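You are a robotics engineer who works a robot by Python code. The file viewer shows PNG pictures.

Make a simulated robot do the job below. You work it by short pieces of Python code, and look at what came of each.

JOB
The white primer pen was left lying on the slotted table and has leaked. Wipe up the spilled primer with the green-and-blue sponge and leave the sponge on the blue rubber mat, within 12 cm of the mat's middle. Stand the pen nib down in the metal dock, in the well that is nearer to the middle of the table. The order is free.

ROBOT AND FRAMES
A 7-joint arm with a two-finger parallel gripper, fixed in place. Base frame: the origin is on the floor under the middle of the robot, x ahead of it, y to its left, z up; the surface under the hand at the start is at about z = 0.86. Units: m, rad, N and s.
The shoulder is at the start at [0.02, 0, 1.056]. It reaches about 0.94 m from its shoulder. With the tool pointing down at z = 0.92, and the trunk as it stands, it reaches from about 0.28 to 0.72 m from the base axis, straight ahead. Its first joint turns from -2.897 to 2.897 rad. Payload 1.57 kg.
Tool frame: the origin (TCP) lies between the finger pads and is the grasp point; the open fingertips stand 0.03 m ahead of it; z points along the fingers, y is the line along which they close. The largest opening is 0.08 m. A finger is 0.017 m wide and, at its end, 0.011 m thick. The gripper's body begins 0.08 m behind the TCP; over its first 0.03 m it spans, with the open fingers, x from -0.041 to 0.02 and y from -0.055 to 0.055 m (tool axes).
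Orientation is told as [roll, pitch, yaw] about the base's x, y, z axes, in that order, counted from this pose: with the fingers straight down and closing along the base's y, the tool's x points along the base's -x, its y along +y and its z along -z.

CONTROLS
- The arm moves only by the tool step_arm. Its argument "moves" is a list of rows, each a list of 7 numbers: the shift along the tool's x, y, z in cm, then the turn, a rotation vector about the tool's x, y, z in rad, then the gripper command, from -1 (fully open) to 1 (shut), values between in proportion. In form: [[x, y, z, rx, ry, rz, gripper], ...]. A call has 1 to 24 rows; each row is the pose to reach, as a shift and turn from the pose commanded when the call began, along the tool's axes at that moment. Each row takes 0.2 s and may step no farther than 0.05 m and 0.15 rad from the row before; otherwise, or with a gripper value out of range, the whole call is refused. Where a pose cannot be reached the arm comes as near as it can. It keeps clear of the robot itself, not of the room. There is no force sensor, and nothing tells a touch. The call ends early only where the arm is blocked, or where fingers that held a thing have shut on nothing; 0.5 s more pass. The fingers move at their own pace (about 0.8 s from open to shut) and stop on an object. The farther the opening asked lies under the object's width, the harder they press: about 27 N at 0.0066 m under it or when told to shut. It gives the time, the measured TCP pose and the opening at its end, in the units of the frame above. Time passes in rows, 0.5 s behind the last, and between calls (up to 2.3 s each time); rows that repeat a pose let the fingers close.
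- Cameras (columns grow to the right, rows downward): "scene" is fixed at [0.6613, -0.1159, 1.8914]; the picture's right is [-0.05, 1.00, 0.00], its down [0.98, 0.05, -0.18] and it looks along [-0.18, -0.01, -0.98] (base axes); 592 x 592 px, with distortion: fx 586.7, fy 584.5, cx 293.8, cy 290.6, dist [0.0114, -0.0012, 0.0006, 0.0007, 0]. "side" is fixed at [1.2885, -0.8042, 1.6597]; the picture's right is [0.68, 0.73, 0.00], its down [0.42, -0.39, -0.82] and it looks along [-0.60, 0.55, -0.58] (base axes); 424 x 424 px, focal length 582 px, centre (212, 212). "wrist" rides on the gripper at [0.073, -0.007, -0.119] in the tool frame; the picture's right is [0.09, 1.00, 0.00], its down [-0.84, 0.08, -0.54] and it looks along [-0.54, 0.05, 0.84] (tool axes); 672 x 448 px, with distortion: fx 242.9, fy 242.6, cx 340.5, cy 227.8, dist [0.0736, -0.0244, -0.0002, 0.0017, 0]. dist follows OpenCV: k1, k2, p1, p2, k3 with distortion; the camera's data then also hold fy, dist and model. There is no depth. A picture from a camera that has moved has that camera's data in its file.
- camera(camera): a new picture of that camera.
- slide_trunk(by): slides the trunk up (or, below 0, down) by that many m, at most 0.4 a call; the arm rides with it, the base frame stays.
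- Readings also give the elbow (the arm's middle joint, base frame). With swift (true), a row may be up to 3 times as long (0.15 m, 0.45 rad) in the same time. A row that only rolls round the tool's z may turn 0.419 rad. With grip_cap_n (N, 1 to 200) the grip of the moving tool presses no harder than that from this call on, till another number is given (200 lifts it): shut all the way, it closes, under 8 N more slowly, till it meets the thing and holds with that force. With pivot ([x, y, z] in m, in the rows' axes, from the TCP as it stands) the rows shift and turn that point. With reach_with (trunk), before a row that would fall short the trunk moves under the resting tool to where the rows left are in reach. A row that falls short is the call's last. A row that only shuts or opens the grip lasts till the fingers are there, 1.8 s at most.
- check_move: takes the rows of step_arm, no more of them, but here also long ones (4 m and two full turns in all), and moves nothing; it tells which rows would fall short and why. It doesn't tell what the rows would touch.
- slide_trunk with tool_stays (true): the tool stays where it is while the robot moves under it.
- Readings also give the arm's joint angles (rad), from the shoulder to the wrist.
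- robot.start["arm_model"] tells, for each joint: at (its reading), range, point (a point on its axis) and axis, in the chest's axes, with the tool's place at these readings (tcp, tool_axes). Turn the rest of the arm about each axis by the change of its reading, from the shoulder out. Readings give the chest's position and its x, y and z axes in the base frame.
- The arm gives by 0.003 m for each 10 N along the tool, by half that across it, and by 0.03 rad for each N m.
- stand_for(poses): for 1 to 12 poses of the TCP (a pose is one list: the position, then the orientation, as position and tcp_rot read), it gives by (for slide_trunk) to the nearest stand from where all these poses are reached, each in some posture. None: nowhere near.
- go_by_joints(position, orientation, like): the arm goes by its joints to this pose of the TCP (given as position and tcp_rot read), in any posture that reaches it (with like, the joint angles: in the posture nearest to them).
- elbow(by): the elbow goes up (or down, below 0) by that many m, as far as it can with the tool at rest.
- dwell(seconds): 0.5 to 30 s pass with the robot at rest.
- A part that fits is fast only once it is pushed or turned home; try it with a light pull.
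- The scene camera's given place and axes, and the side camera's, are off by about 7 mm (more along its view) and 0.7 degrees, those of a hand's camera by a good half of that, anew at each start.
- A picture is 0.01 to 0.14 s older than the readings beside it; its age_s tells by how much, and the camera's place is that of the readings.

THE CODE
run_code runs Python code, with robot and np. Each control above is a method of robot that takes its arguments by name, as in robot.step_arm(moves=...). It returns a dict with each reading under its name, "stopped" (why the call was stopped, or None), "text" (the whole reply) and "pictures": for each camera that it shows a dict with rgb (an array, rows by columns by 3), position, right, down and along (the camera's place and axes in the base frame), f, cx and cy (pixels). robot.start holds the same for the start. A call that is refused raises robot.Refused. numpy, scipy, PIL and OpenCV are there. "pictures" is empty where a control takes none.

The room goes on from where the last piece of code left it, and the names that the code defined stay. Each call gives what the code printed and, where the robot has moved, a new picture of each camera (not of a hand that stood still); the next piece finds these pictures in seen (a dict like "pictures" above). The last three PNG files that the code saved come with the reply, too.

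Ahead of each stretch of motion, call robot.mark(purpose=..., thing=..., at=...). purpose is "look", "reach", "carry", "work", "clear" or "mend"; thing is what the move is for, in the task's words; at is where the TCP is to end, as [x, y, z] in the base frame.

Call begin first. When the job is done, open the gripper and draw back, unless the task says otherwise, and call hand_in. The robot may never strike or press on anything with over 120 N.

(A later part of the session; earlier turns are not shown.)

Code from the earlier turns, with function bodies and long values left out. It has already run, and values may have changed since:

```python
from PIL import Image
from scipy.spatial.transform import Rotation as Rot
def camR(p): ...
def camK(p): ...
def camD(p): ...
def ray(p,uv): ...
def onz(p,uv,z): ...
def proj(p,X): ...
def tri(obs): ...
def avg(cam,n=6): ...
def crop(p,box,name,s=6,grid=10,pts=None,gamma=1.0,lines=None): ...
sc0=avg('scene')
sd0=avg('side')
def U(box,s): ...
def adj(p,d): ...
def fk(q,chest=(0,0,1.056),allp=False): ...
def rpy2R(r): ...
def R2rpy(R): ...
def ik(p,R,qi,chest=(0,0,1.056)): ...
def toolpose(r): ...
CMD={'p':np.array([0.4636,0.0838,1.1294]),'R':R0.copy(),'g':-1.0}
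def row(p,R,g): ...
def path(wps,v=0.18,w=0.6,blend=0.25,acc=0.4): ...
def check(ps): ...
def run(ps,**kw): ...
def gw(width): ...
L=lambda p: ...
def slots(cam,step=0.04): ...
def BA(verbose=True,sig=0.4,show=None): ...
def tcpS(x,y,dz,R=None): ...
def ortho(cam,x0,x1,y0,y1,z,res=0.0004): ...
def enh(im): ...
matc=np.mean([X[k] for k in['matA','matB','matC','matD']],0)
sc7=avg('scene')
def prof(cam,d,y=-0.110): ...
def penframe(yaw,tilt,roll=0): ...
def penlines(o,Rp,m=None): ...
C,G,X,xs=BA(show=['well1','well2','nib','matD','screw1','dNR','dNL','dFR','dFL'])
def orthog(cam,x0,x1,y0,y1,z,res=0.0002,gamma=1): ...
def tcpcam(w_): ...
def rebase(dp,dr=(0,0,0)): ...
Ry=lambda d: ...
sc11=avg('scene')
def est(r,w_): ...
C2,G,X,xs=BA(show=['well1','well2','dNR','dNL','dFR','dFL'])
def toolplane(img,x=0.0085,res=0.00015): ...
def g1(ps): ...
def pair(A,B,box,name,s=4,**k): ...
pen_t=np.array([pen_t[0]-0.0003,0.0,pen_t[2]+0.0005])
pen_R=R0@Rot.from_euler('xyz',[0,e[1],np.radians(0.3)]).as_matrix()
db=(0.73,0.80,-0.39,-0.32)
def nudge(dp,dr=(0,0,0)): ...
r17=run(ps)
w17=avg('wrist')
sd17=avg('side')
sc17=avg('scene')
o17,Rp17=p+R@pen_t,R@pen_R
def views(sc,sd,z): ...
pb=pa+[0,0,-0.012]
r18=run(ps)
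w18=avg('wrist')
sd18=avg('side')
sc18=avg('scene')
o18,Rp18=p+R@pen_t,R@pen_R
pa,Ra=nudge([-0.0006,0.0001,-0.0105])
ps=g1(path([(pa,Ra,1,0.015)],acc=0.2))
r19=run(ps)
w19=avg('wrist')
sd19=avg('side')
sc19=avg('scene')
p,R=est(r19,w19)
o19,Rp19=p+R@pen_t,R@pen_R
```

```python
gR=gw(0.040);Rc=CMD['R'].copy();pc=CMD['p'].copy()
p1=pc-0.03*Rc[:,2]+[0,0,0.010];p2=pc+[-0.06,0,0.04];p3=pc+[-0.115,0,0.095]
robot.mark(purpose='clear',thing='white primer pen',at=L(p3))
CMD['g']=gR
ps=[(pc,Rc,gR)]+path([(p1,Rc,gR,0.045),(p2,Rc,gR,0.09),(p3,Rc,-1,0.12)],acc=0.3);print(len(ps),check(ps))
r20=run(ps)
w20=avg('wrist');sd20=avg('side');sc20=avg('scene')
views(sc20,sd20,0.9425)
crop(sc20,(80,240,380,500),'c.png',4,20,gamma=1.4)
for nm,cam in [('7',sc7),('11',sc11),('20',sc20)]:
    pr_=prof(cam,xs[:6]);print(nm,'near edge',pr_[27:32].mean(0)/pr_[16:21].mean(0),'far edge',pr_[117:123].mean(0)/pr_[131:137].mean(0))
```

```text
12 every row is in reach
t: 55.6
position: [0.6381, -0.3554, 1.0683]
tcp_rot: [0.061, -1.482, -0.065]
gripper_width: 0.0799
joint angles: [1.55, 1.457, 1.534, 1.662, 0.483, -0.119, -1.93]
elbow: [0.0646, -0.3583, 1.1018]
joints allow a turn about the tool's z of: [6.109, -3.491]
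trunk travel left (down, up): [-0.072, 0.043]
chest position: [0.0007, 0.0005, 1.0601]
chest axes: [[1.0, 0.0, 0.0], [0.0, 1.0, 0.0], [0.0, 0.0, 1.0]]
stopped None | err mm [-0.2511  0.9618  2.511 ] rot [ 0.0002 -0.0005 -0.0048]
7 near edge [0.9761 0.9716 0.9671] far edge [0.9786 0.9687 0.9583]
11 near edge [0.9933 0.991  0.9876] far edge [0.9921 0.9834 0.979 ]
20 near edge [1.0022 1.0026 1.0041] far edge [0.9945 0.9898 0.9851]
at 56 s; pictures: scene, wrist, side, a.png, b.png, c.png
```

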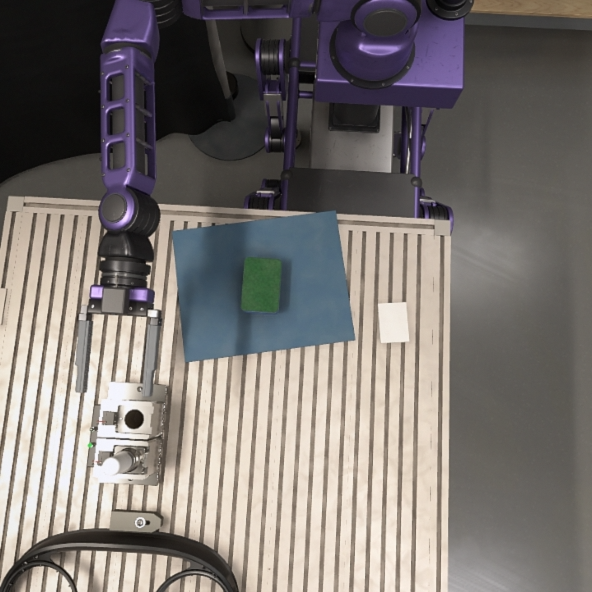

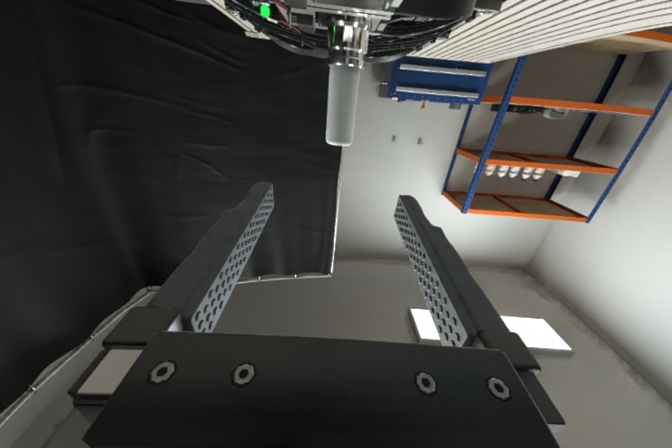

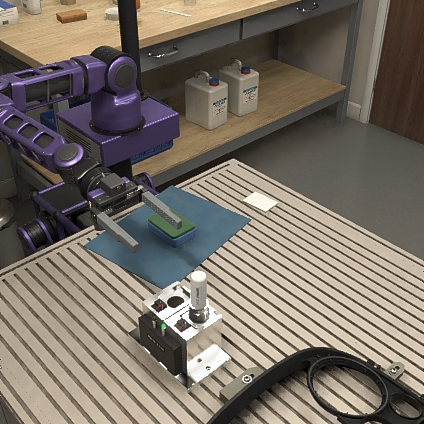

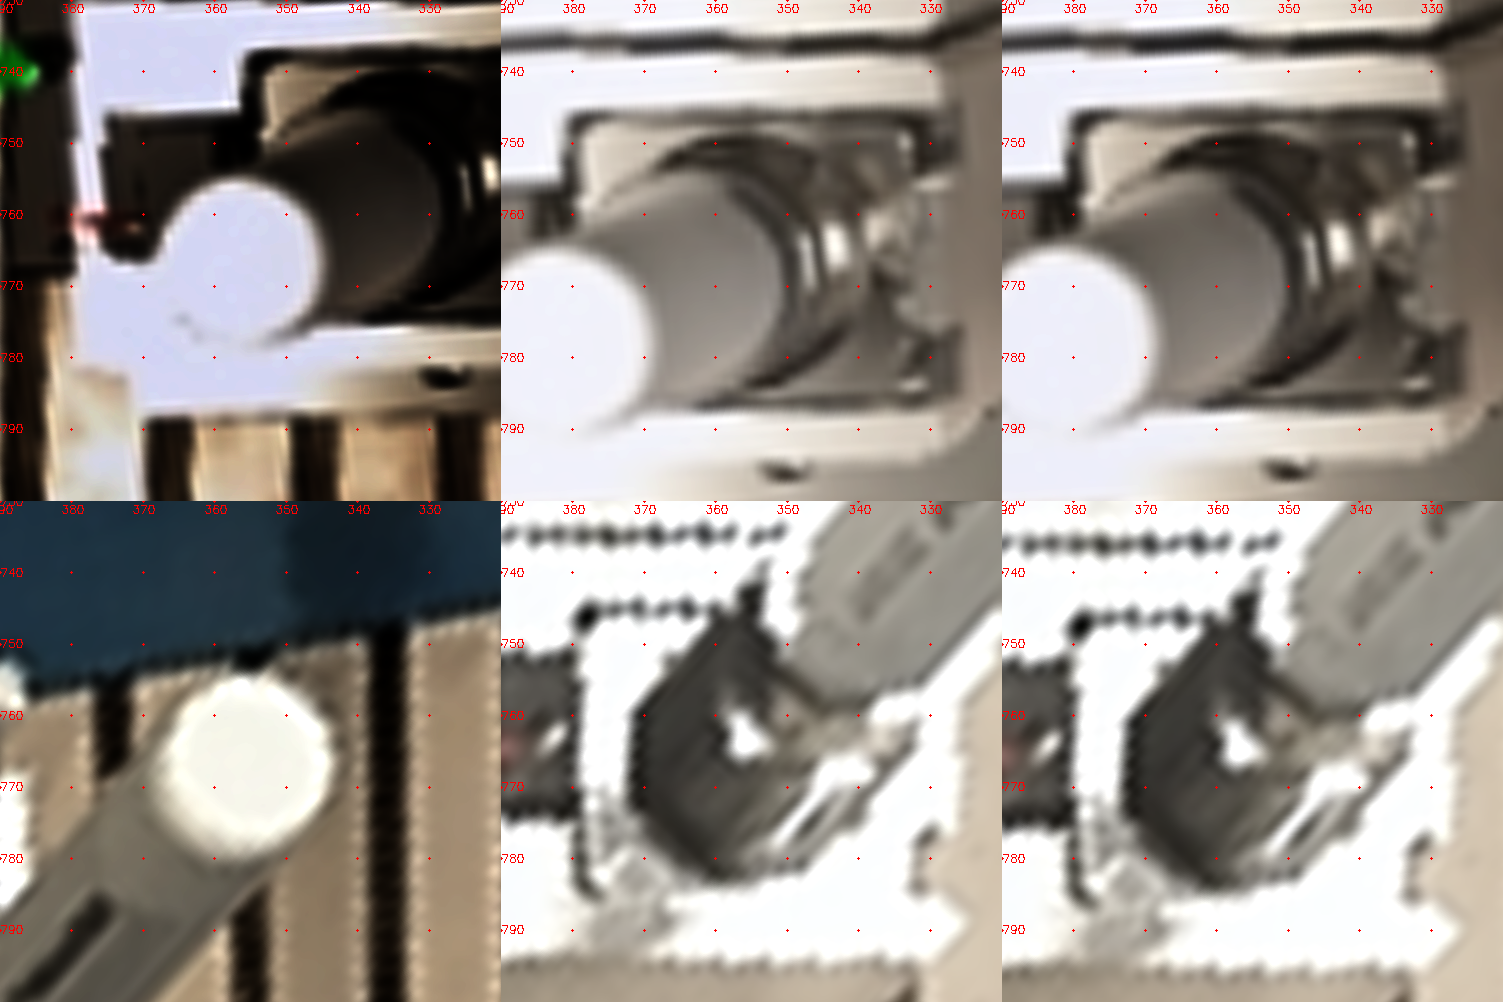

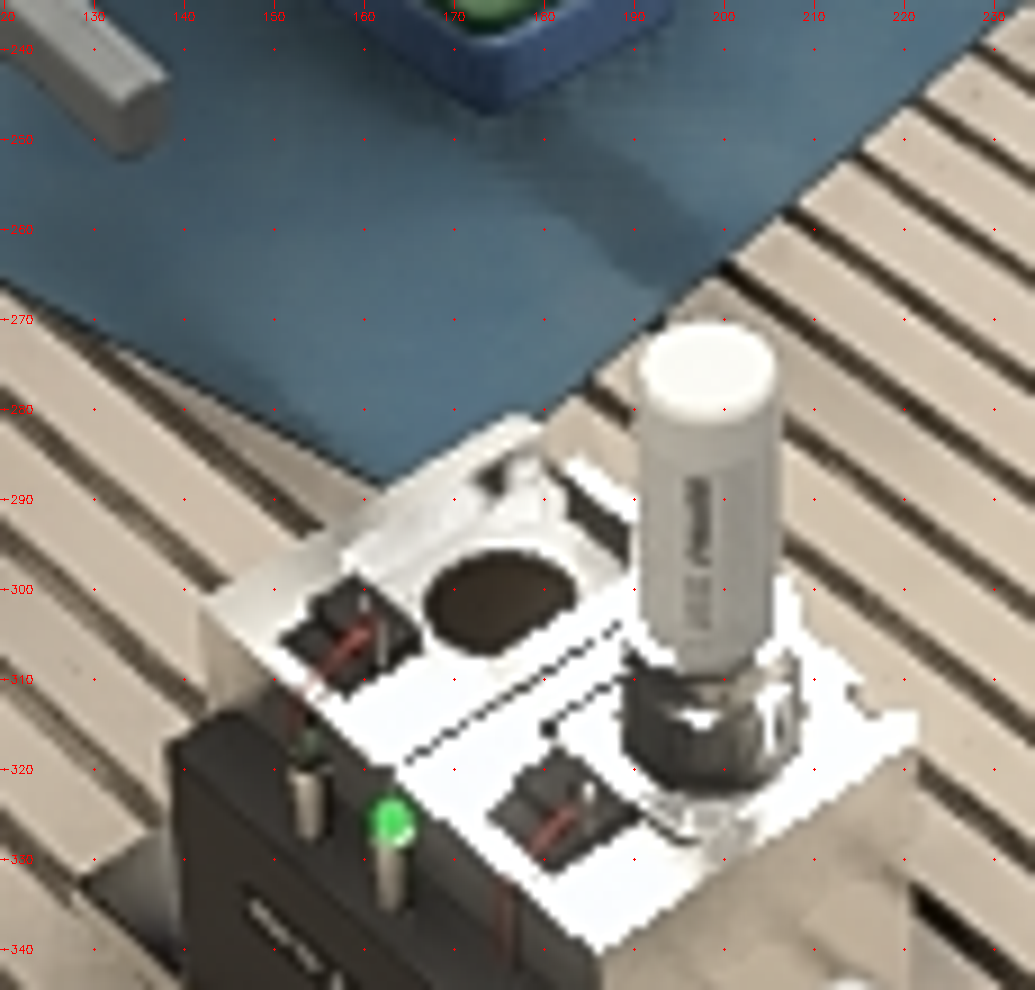

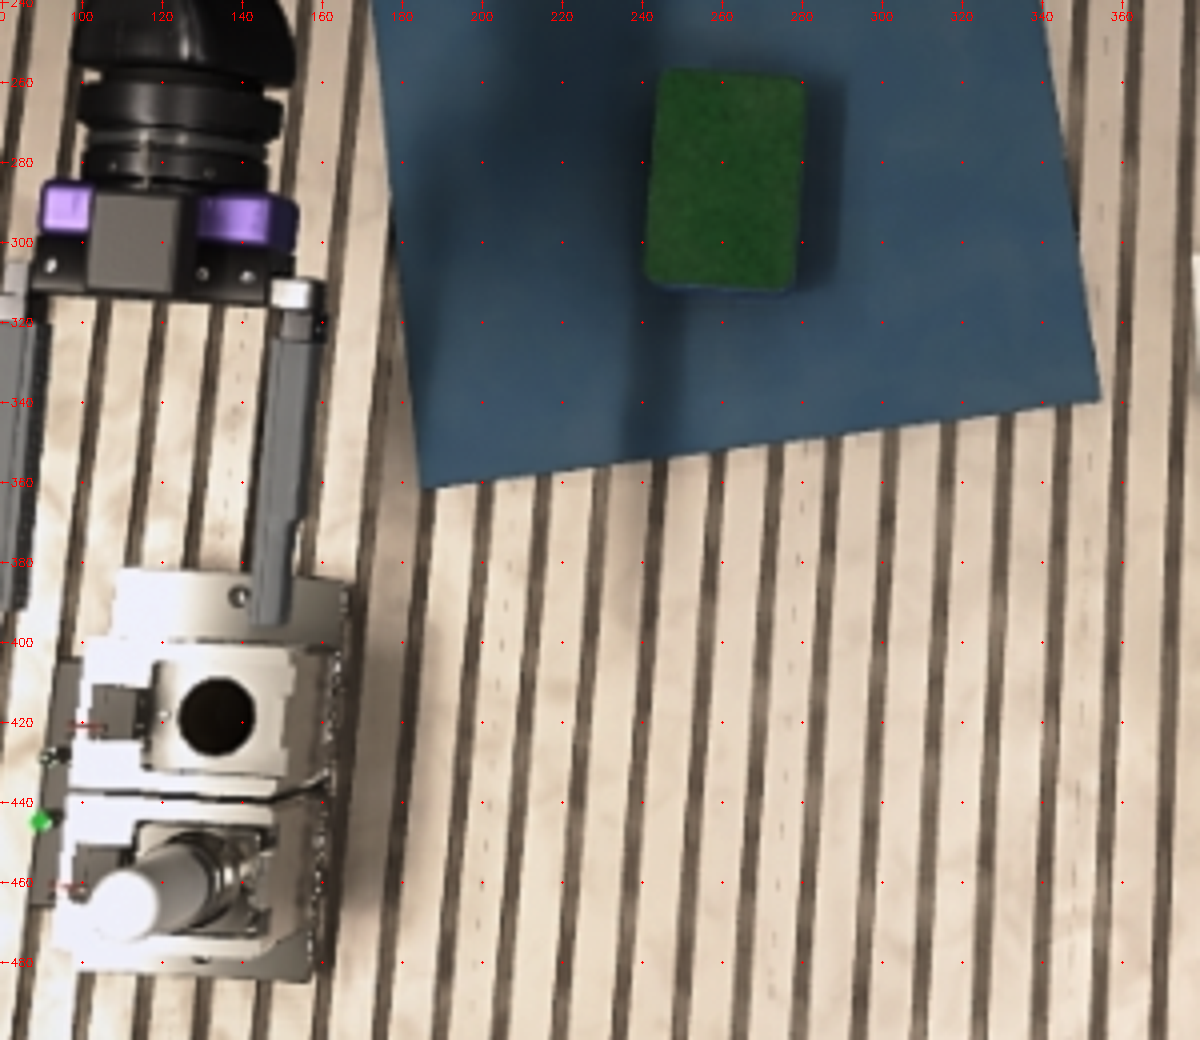

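```python
im=sc20['rgb'].astype(int);m=(im[...,1]>im[...,0]+20)&(im[...,1]>im[...,2]+15);m[:240]=0;m[330:]=0
v,u=np.nonzero(m);s_=onz(C['sc'],(u.mean(),v.mean()),0.892);print(s_,matc,np.linalg.norm((s_-matc)[:2]))
pair(sc0,sc20,(90,270,190,400),'a.png',7,gamma=1.4)
pair(sd0,sd20,(50,240,190,370),'b.png',5)
```

```text
[ 0.4699 -0.1751  0.892 ] [ 0.463  -0.1751  0.862 ] 0.006944054726388028
at 56 s; pictures: a.png, b.png
```

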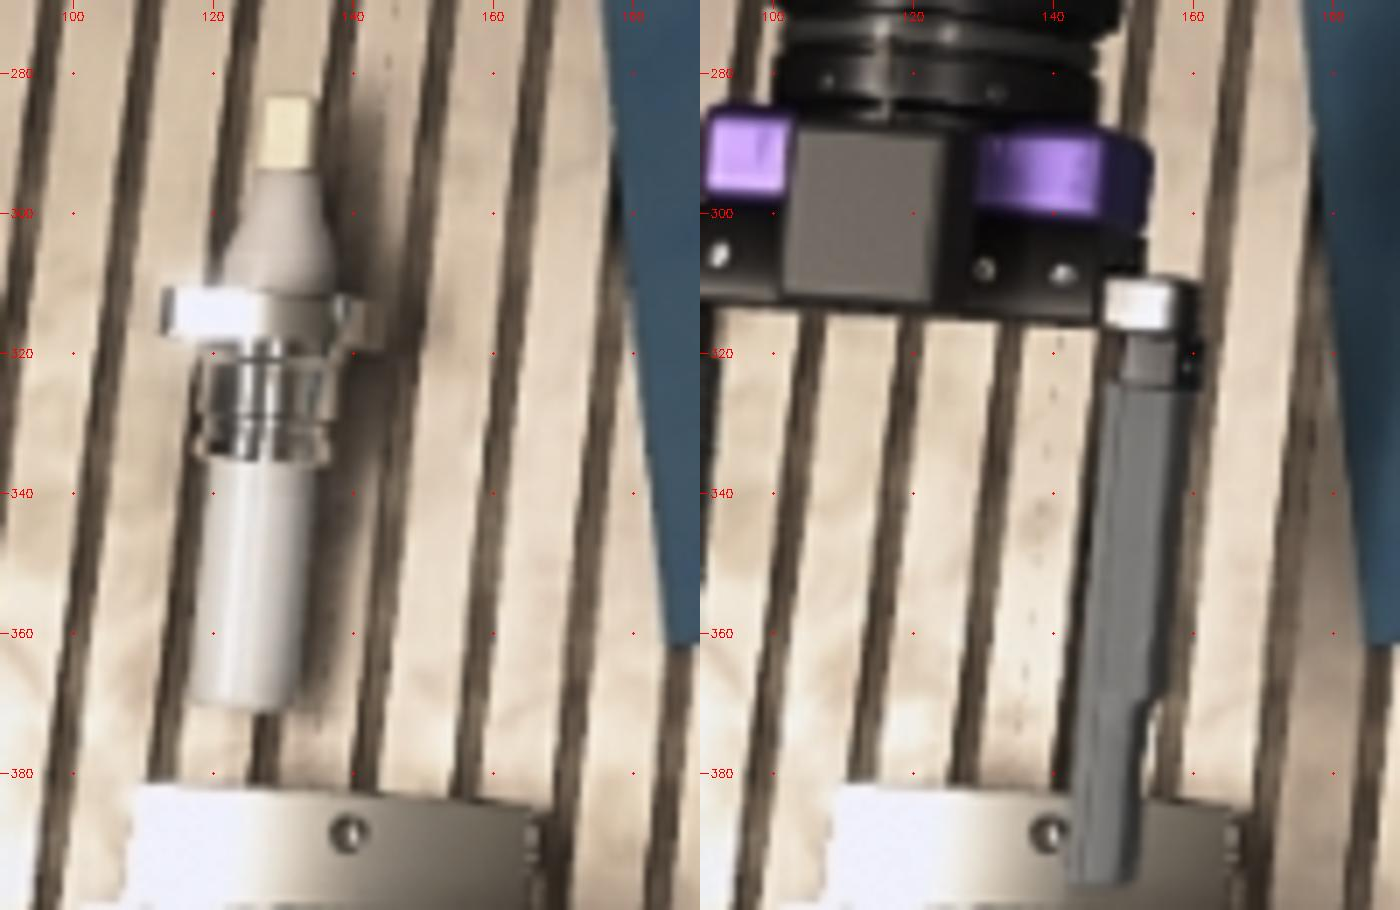

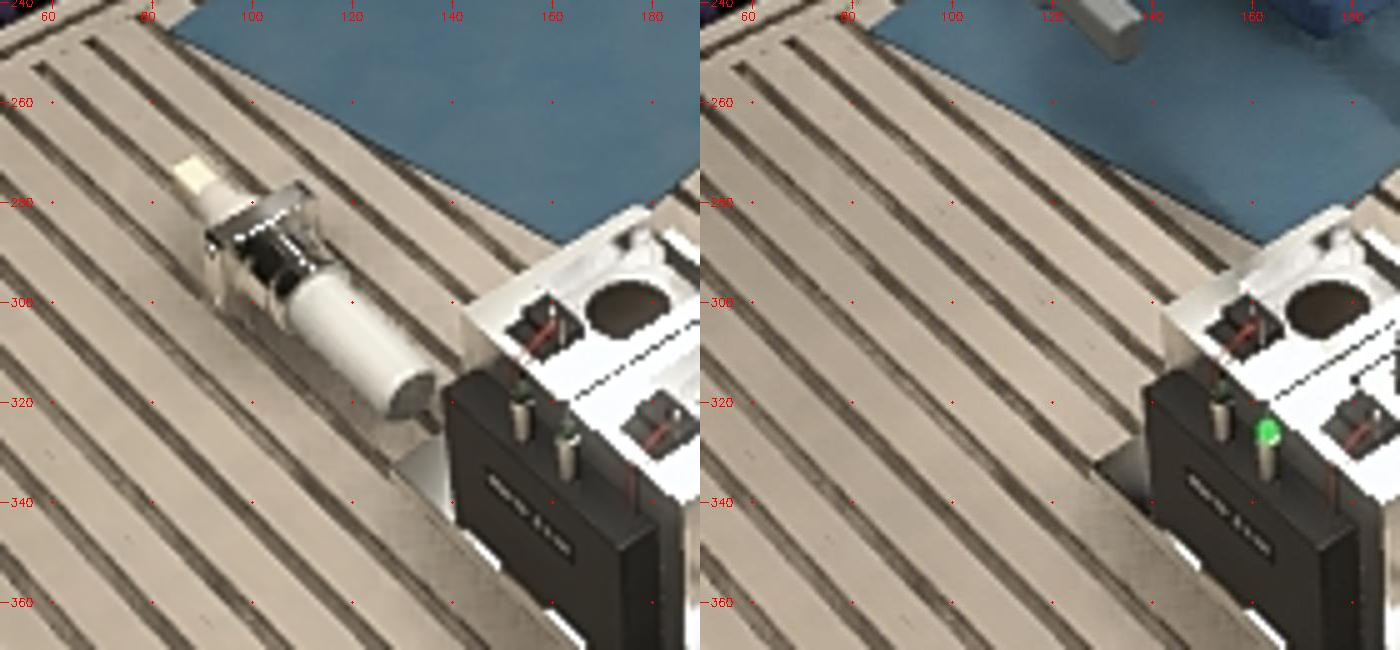

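Request:
hand_in()

```text
Handed in.
```

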